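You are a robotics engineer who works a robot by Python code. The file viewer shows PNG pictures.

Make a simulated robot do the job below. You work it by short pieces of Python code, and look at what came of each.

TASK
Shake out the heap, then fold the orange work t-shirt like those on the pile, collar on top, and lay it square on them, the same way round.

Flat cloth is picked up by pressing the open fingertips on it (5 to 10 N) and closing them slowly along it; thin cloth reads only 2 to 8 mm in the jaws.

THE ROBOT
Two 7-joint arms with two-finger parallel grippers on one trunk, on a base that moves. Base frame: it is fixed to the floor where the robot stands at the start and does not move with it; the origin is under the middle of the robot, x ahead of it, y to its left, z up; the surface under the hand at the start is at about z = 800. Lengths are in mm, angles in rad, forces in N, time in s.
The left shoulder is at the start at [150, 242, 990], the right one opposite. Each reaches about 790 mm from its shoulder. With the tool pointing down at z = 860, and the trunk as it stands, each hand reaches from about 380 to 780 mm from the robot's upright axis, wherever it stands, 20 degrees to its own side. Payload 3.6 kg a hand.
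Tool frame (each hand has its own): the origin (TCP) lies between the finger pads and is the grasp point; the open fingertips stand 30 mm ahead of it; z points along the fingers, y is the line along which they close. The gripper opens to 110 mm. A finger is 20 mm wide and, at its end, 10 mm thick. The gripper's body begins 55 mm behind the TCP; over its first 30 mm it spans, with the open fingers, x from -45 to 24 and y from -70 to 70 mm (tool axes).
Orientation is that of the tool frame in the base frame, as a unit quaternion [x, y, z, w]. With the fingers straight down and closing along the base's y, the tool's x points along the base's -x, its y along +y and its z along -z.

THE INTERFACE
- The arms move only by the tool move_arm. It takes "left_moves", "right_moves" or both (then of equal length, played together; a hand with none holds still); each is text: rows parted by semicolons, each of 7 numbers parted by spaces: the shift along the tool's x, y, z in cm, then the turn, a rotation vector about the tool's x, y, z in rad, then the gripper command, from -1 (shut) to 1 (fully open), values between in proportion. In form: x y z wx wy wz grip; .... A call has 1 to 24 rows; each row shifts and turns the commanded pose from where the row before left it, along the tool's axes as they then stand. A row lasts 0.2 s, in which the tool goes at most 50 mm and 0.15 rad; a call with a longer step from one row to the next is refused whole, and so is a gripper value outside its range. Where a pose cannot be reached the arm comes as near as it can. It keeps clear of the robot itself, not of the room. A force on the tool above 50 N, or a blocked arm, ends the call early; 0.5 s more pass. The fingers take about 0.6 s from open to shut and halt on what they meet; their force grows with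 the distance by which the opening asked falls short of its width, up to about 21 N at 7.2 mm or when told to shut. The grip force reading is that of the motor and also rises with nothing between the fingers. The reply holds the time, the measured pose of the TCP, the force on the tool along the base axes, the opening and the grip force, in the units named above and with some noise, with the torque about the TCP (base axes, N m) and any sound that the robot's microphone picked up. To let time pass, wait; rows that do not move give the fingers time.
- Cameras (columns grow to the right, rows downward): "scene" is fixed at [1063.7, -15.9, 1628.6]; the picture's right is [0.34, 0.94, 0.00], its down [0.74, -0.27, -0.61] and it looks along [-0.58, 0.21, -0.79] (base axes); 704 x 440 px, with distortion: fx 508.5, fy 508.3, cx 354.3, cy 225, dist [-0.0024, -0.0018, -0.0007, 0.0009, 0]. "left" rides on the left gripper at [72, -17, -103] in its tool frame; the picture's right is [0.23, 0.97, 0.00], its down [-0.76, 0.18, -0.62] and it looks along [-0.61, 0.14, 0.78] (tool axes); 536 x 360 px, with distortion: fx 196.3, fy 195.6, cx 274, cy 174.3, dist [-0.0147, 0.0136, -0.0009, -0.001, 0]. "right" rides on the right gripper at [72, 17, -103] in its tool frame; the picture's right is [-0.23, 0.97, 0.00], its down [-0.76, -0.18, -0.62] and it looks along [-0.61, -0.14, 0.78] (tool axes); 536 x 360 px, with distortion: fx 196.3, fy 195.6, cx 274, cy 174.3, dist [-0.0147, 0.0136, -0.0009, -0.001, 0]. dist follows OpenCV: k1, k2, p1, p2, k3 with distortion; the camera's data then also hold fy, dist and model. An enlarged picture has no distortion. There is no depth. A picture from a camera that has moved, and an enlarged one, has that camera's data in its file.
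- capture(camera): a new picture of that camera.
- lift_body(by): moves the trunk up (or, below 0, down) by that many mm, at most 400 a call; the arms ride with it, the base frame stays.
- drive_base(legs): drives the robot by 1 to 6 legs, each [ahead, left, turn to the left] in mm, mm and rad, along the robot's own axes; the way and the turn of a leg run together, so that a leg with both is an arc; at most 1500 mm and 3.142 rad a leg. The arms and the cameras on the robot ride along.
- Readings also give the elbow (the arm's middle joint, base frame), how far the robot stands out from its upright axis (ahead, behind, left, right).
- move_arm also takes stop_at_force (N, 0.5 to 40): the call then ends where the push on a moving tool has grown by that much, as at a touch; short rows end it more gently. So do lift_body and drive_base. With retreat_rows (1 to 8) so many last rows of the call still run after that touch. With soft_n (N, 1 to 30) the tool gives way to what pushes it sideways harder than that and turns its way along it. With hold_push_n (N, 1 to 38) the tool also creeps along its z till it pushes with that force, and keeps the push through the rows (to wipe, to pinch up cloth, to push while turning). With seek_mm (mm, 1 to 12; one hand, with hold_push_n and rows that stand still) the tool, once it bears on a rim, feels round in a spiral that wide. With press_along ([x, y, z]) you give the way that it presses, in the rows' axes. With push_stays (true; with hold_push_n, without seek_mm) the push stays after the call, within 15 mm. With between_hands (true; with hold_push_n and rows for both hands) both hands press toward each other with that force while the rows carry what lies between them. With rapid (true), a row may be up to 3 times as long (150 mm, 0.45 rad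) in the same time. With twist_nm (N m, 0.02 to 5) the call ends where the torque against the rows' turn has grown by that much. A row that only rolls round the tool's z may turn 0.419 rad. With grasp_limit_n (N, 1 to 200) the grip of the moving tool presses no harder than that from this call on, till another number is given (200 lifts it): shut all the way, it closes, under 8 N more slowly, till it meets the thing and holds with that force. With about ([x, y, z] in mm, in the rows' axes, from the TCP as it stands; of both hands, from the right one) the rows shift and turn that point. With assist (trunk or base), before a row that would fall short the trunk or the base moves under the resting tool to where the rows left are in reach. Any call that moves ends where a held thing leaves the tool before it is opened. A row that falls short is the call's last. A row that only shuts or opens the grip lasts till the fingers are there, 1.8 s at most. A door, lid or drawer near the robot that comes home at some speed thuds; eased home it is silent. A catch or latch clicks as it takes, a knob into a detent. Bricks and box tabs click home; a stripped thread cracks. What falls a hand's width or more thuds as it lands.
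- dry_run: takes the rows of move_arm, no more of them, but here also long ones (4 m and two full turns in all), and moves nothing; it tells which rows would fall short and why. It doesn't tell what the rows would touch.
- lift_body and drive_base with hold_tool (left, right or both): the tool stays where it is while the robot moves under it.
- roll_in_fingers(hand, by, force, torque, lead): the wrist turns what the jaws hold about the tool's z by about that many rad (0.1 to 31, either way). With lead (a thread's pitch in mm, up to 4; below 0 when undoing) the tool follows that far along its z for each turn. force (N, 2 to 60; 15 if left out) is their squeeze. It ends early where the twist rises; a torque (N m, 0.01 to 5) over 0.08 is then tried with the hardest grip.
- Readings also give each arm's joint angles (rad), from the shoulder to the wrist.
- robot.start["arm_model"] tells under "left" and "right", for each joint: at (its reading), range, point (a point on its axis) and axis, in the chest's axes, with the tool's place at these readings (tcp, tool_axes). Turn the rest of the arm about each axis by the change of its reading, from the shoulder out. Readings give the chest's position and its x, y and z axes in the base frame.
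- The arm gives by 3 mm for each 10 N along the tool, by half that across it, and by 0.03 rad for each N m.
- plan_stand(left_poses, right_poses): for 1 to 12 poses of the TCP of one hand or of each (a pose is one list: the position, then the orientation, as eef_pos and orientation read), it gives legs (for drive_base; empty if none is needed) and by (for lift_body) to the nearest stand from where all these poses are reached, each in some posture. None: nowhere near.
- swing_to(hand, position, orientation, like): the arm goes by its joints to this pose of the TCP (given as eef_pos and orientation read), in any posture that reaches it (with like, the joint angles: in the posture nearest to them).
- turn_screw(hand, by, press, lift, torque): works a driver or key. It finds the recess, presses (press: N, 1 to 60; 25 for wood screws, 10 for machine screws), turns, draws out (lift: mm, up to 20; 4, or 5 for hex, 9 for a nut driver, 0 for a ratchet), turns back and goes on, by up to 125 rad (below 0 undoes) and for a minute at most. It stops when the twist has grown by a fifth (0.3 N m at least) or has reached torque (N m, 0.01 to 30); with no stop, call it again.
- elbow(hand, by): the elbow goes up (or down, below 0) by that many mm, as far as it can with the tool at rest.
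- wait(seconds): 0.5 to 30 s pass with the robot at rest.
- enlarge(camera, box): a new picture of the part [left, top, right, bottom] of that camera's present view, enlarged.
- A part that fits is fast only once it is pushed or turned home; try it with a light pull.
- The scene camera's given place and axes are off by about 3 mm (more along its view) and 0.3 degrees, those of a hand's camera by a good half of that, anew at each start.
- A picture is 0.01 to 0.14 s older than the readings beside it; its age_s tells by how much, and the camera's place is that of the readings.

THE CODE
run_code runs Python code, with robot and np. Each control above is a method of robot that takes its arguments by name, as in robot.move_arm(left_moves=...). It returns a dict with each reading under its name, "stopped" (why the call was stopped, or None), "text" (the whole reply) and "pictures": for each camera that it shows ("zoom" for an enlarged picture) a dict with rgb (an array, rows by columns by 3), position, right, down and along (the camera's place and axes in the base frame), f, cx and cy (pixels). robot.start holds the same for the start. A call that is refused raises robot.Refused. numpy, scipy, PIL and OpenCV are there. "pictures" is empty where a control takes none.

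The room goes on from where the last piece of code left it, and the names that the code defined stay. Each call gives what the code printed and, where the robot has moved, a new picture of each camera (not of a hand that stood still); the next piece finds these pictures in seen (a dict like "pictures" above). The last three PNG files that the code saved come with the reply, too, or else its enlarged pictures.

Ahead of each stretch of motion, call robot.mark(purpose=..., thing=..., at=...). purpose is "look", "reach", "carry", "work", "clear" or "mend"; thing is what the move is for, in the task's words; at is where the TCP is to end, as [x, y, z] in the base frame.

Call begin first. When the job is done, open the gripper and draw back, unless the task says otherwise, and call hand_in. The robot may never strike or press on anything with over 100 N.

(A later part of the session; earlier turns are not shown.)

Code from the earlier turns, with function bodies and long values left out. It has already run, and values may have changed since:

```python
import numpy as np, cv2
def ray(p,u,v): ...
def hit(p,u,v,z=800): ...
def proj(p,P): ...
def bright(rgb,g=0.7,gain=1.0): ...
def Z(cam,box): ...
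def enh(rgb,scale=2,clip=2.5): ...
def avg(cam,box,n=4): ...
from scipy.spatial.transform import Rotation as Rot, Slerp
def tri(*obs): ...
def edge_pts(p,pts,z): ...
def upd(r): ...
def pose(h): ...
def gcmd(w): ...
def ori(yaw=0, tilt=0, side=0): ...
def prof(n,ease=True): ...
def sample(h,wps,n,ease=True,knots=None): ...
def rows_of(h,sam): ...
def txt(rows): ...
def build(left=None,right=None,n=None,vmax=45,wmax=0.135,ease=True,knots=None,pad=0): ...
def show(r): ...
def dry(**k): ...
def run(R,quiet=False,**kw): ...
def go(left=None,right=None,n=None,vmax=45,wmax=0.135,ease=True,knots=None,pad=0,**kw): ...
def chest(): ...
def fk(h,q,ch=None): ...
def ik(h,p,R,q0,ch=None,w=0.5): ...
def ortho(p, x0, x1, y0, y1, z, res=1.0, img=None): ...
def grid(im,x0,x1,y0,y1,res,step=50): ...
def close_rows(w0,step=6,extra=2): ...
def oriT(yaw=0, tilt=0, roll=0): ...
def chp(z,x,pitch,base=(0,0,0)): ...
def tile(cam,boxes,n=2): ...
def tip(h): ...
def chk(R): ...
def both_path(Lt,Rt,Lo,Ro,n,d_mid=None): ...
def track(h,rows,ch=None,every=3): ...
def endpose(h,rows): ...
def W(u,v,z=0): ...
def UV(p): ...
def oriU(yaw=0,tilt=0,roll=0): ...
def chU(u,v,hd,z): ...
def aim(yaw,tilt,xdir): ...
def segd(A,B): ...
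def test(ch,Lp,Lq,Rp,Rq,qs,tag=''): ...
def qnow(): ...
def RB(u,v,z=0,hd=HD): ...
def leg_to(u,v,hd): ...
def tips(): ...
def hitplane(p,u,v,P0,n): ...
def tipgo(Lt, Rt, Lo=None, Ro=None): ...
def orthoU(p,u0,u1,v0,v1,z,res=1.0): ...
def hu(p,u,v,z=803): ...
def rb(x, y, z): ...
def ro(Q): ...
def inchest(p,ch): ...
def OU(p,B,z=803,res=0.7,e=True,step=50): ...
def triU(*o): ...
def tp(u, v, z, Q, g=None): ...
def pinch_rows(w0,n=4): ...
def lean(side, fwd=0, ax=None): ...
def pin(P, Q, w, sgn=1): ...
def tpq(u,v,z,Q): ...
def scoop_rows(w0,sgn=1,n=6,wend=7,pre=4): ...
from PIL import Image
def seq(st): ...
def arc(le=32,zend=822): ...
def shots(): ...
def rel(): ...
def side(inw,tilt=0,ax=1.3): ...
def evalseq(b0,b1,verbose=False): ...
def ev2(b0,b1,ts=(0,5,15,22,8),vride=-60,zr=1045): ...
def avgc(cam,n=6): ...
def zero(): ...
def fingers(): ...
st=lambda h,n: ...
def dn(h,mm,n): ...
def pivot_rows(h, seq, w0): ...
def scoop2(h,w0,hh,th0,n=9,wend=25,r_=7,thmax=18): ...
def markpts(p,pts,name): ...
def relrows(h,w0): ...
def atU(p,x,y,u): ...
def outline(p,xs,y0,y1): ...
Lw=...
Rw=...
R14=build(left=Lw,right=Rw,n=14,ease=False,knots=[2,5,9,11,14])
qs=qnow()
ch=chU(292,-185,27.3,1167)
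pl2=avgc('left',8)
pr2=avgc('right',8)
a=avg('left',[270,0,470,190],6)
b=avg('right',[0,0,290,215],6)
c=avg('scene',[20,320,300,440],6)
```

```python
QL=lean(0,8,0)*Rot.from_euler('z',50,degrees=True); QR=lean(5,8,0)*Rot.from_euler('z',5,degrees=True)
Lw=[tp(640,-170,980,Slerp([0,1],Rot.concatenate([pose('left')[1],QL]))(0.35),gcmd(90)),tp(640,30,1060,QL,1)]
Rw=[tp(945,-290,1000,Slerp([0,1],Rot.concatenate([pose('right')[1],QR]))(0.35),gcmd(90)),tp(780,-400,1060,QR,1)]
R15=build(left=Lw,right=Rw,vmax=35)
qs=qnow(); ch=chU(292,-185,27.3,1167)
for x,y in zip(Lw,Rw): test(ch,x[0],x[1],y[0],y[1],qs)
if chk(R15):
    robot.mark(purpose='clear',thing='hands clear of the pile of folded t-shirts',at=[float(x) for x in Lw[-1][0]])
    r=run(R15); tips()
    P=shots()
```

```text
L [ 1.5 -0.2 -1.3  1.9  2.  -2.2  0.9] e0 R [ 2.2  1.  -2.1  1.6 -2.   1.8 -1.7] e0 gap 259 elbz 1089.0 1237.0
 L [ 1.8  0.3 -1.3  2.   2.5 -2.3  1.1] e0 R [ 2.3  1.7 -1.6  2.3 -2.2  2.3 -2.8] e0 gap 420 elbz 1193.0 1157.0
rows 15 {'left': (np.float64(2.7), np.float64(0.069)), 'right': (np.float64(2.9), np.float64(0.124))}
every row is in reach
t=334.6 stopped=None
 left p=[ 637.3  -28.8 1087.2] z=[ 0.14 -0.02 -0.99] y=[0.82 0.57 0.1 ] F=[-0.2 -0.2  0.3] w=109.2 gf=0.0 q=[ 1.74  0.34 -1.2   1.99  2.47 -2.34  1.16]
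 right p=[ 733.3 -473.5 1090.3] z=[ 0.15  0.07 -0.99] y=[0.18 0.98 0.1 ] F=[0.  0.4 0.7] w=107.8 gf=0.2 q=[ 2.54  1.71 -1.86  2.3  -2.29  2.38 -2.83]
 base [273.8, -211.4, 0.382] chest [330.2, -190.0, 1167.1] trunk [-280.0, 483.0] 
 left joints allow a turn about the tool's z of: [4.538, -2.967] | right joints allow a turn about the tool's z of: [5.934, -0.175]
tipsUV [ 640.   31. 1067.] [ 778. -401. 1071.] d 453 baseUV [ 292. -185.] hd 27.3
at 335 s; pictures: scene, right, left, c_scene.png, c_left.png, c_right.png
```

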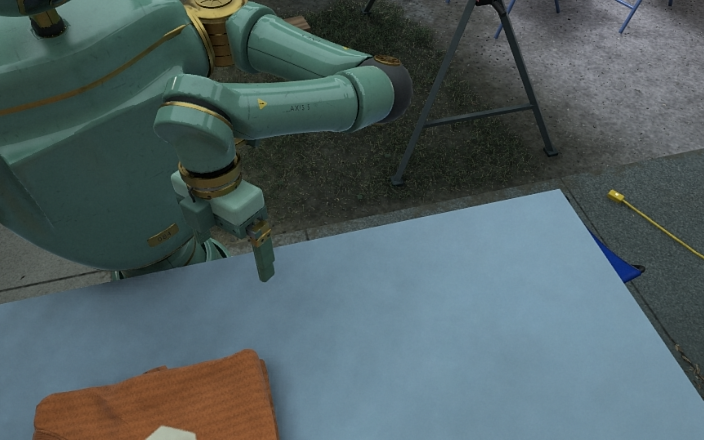

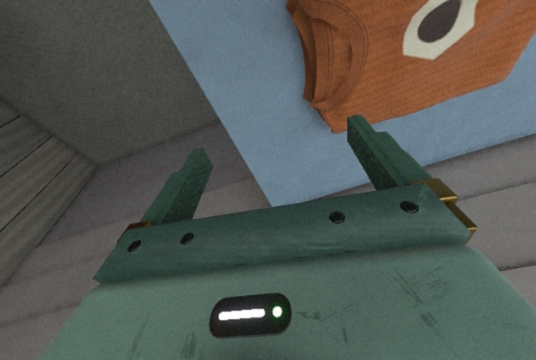

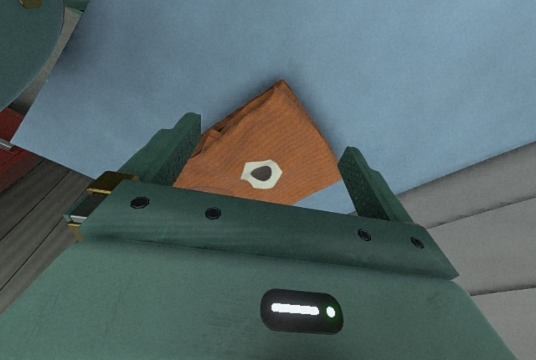

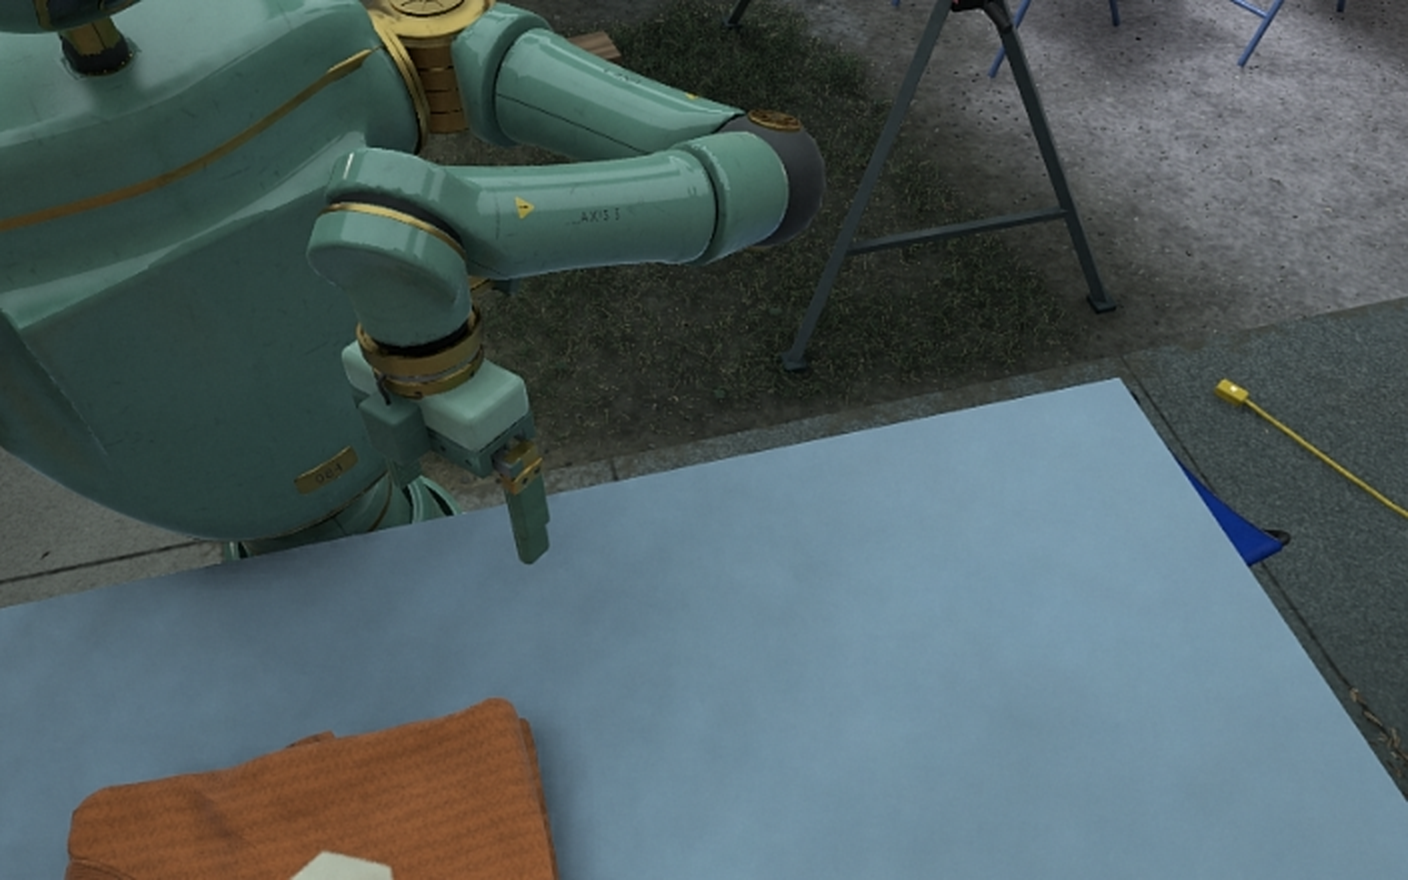

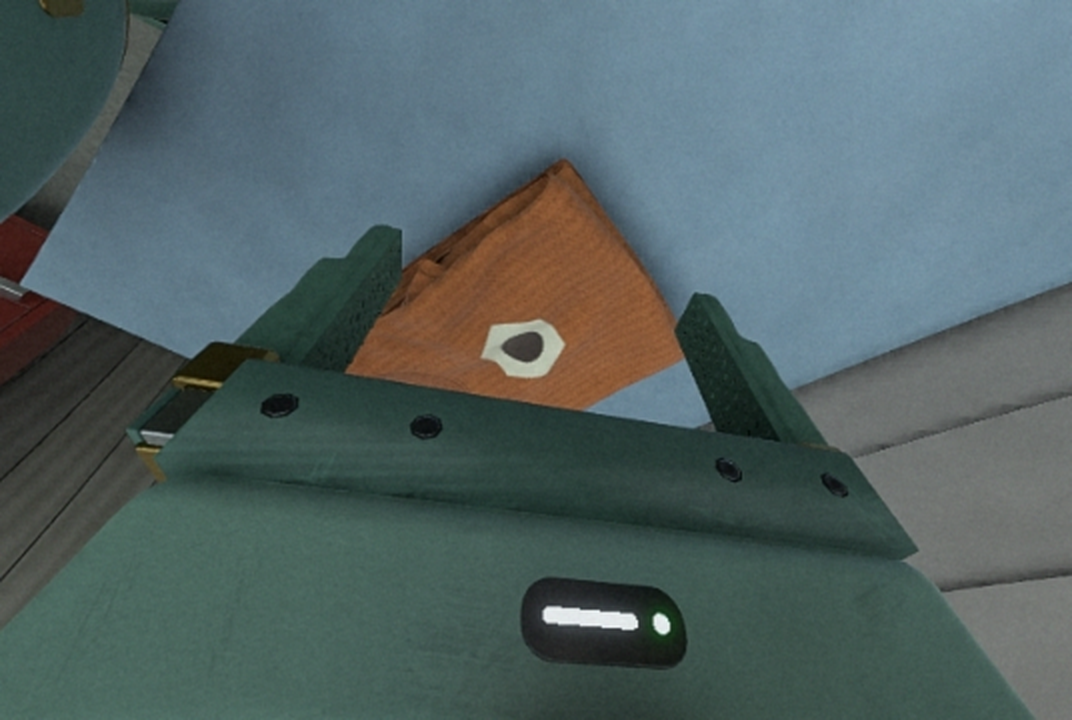

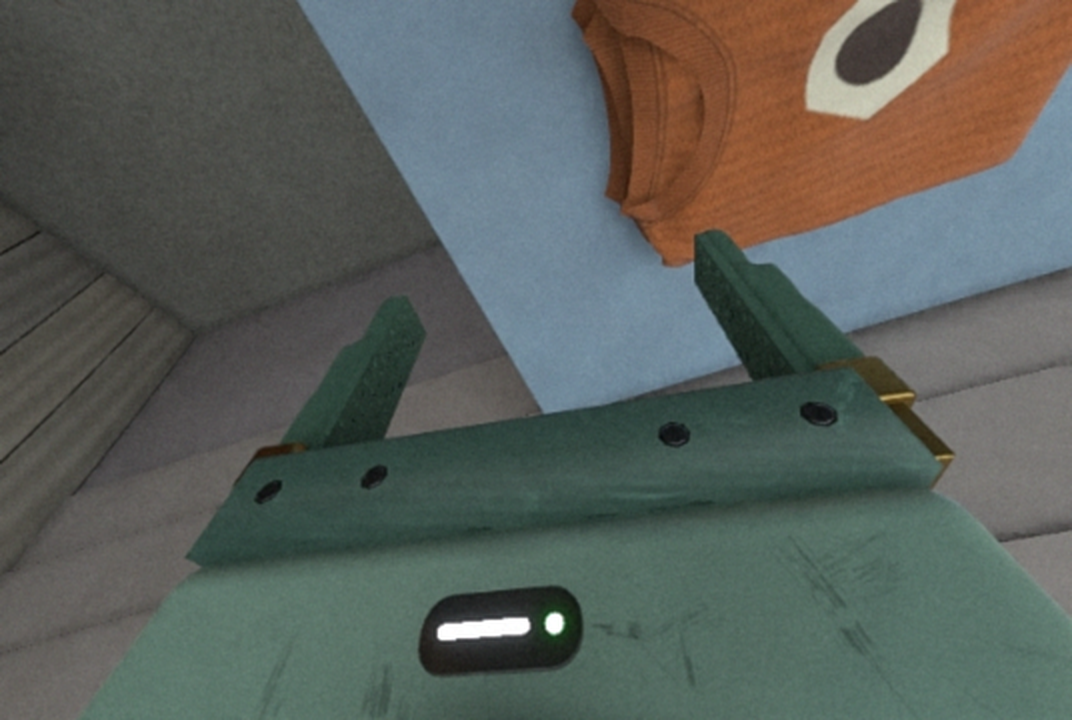

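```python
a=avg('left',[165,65,355,215],6); b=avg('right',[270,0,536,145],6)
Image.fromarray(np.vstack([enh(a['rgb'],2,2)[:700,:1060],enh(b['rgb'],2,2)[:700,:1060]])).save('/tmp/a.png')
pl3=avgc('left',8); pr3=avgc('right',8)
def withbox(p,z):
    B=(640,1010,-380,80); res=0.6; im=np.ascontiguousarray(OU(p,B,z,res))
    pts=np.array([[(B[3]-v)/res,(B[1]-u)/res] for u,v in ((690,27),(957,27),(960,-300),(686,-297))],np.int32)
    cv2.polylines(im,[pts],True,(0,255,0),1); return im
Image.fromarray(withbox(pl3,858)).save('/tmp/b.png'); Image.fromarray(withbox(pr3,860)).save('/tmp/c.png')
s=robot.capture(camera='scene')['pictures']['scene']; s0=robot.start['pictures']['scene']
print('far fold corner',triU((pl3,683/2,358/2),(pr3,1010/2,159/2)))
```

```text
far fold corner (array([964.3,  20.8, 858.9]), [0.1, 0.1])
at 335 s; pictures: a.png, b.png, c.png
```

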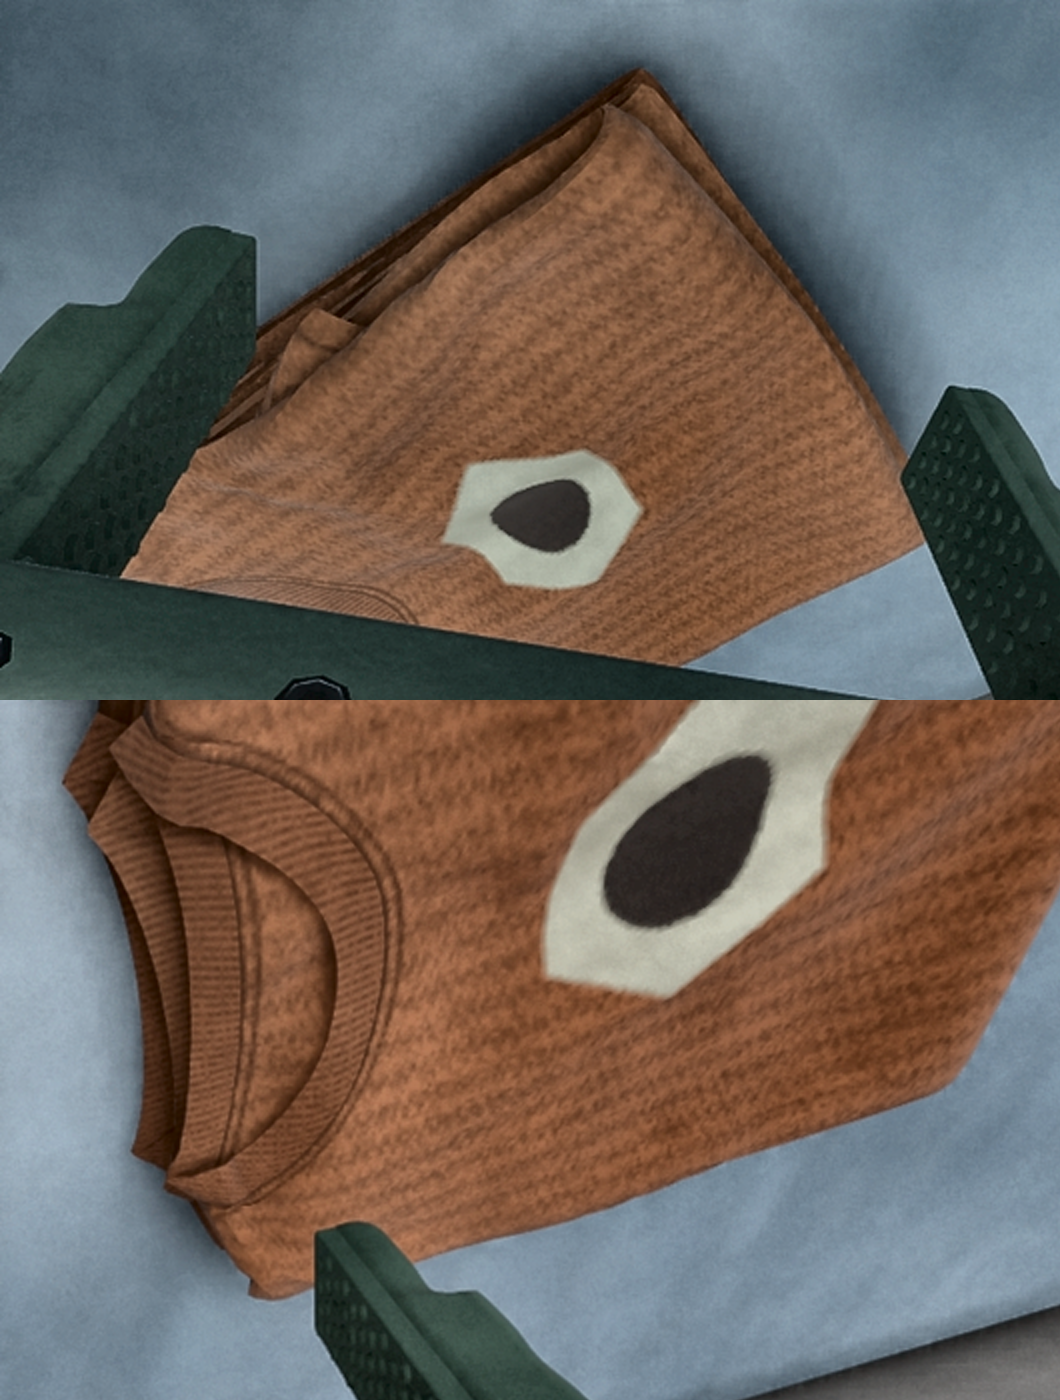

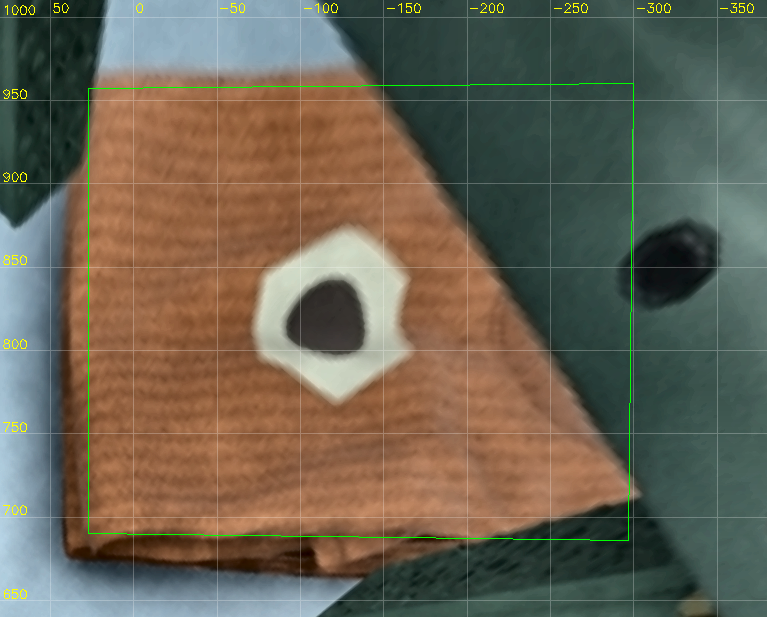

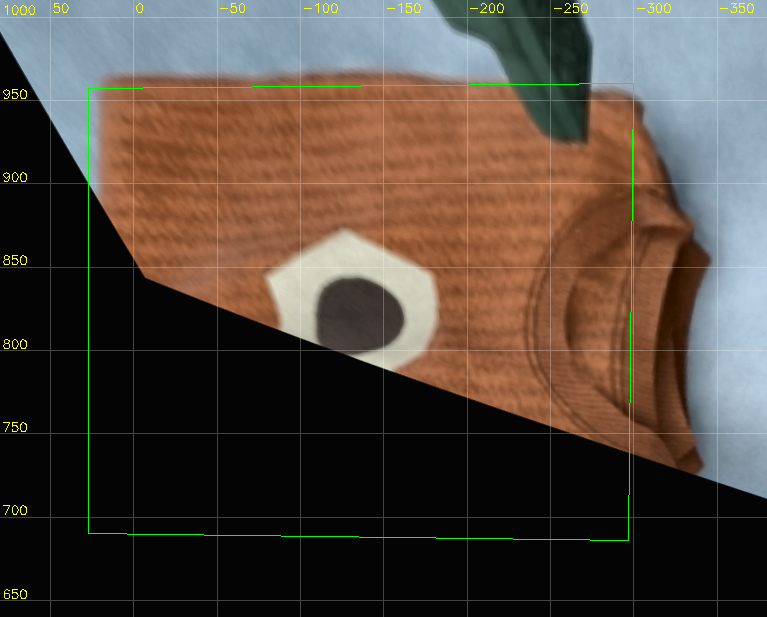

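Request:
hand_in()

```text
Handed in.
```

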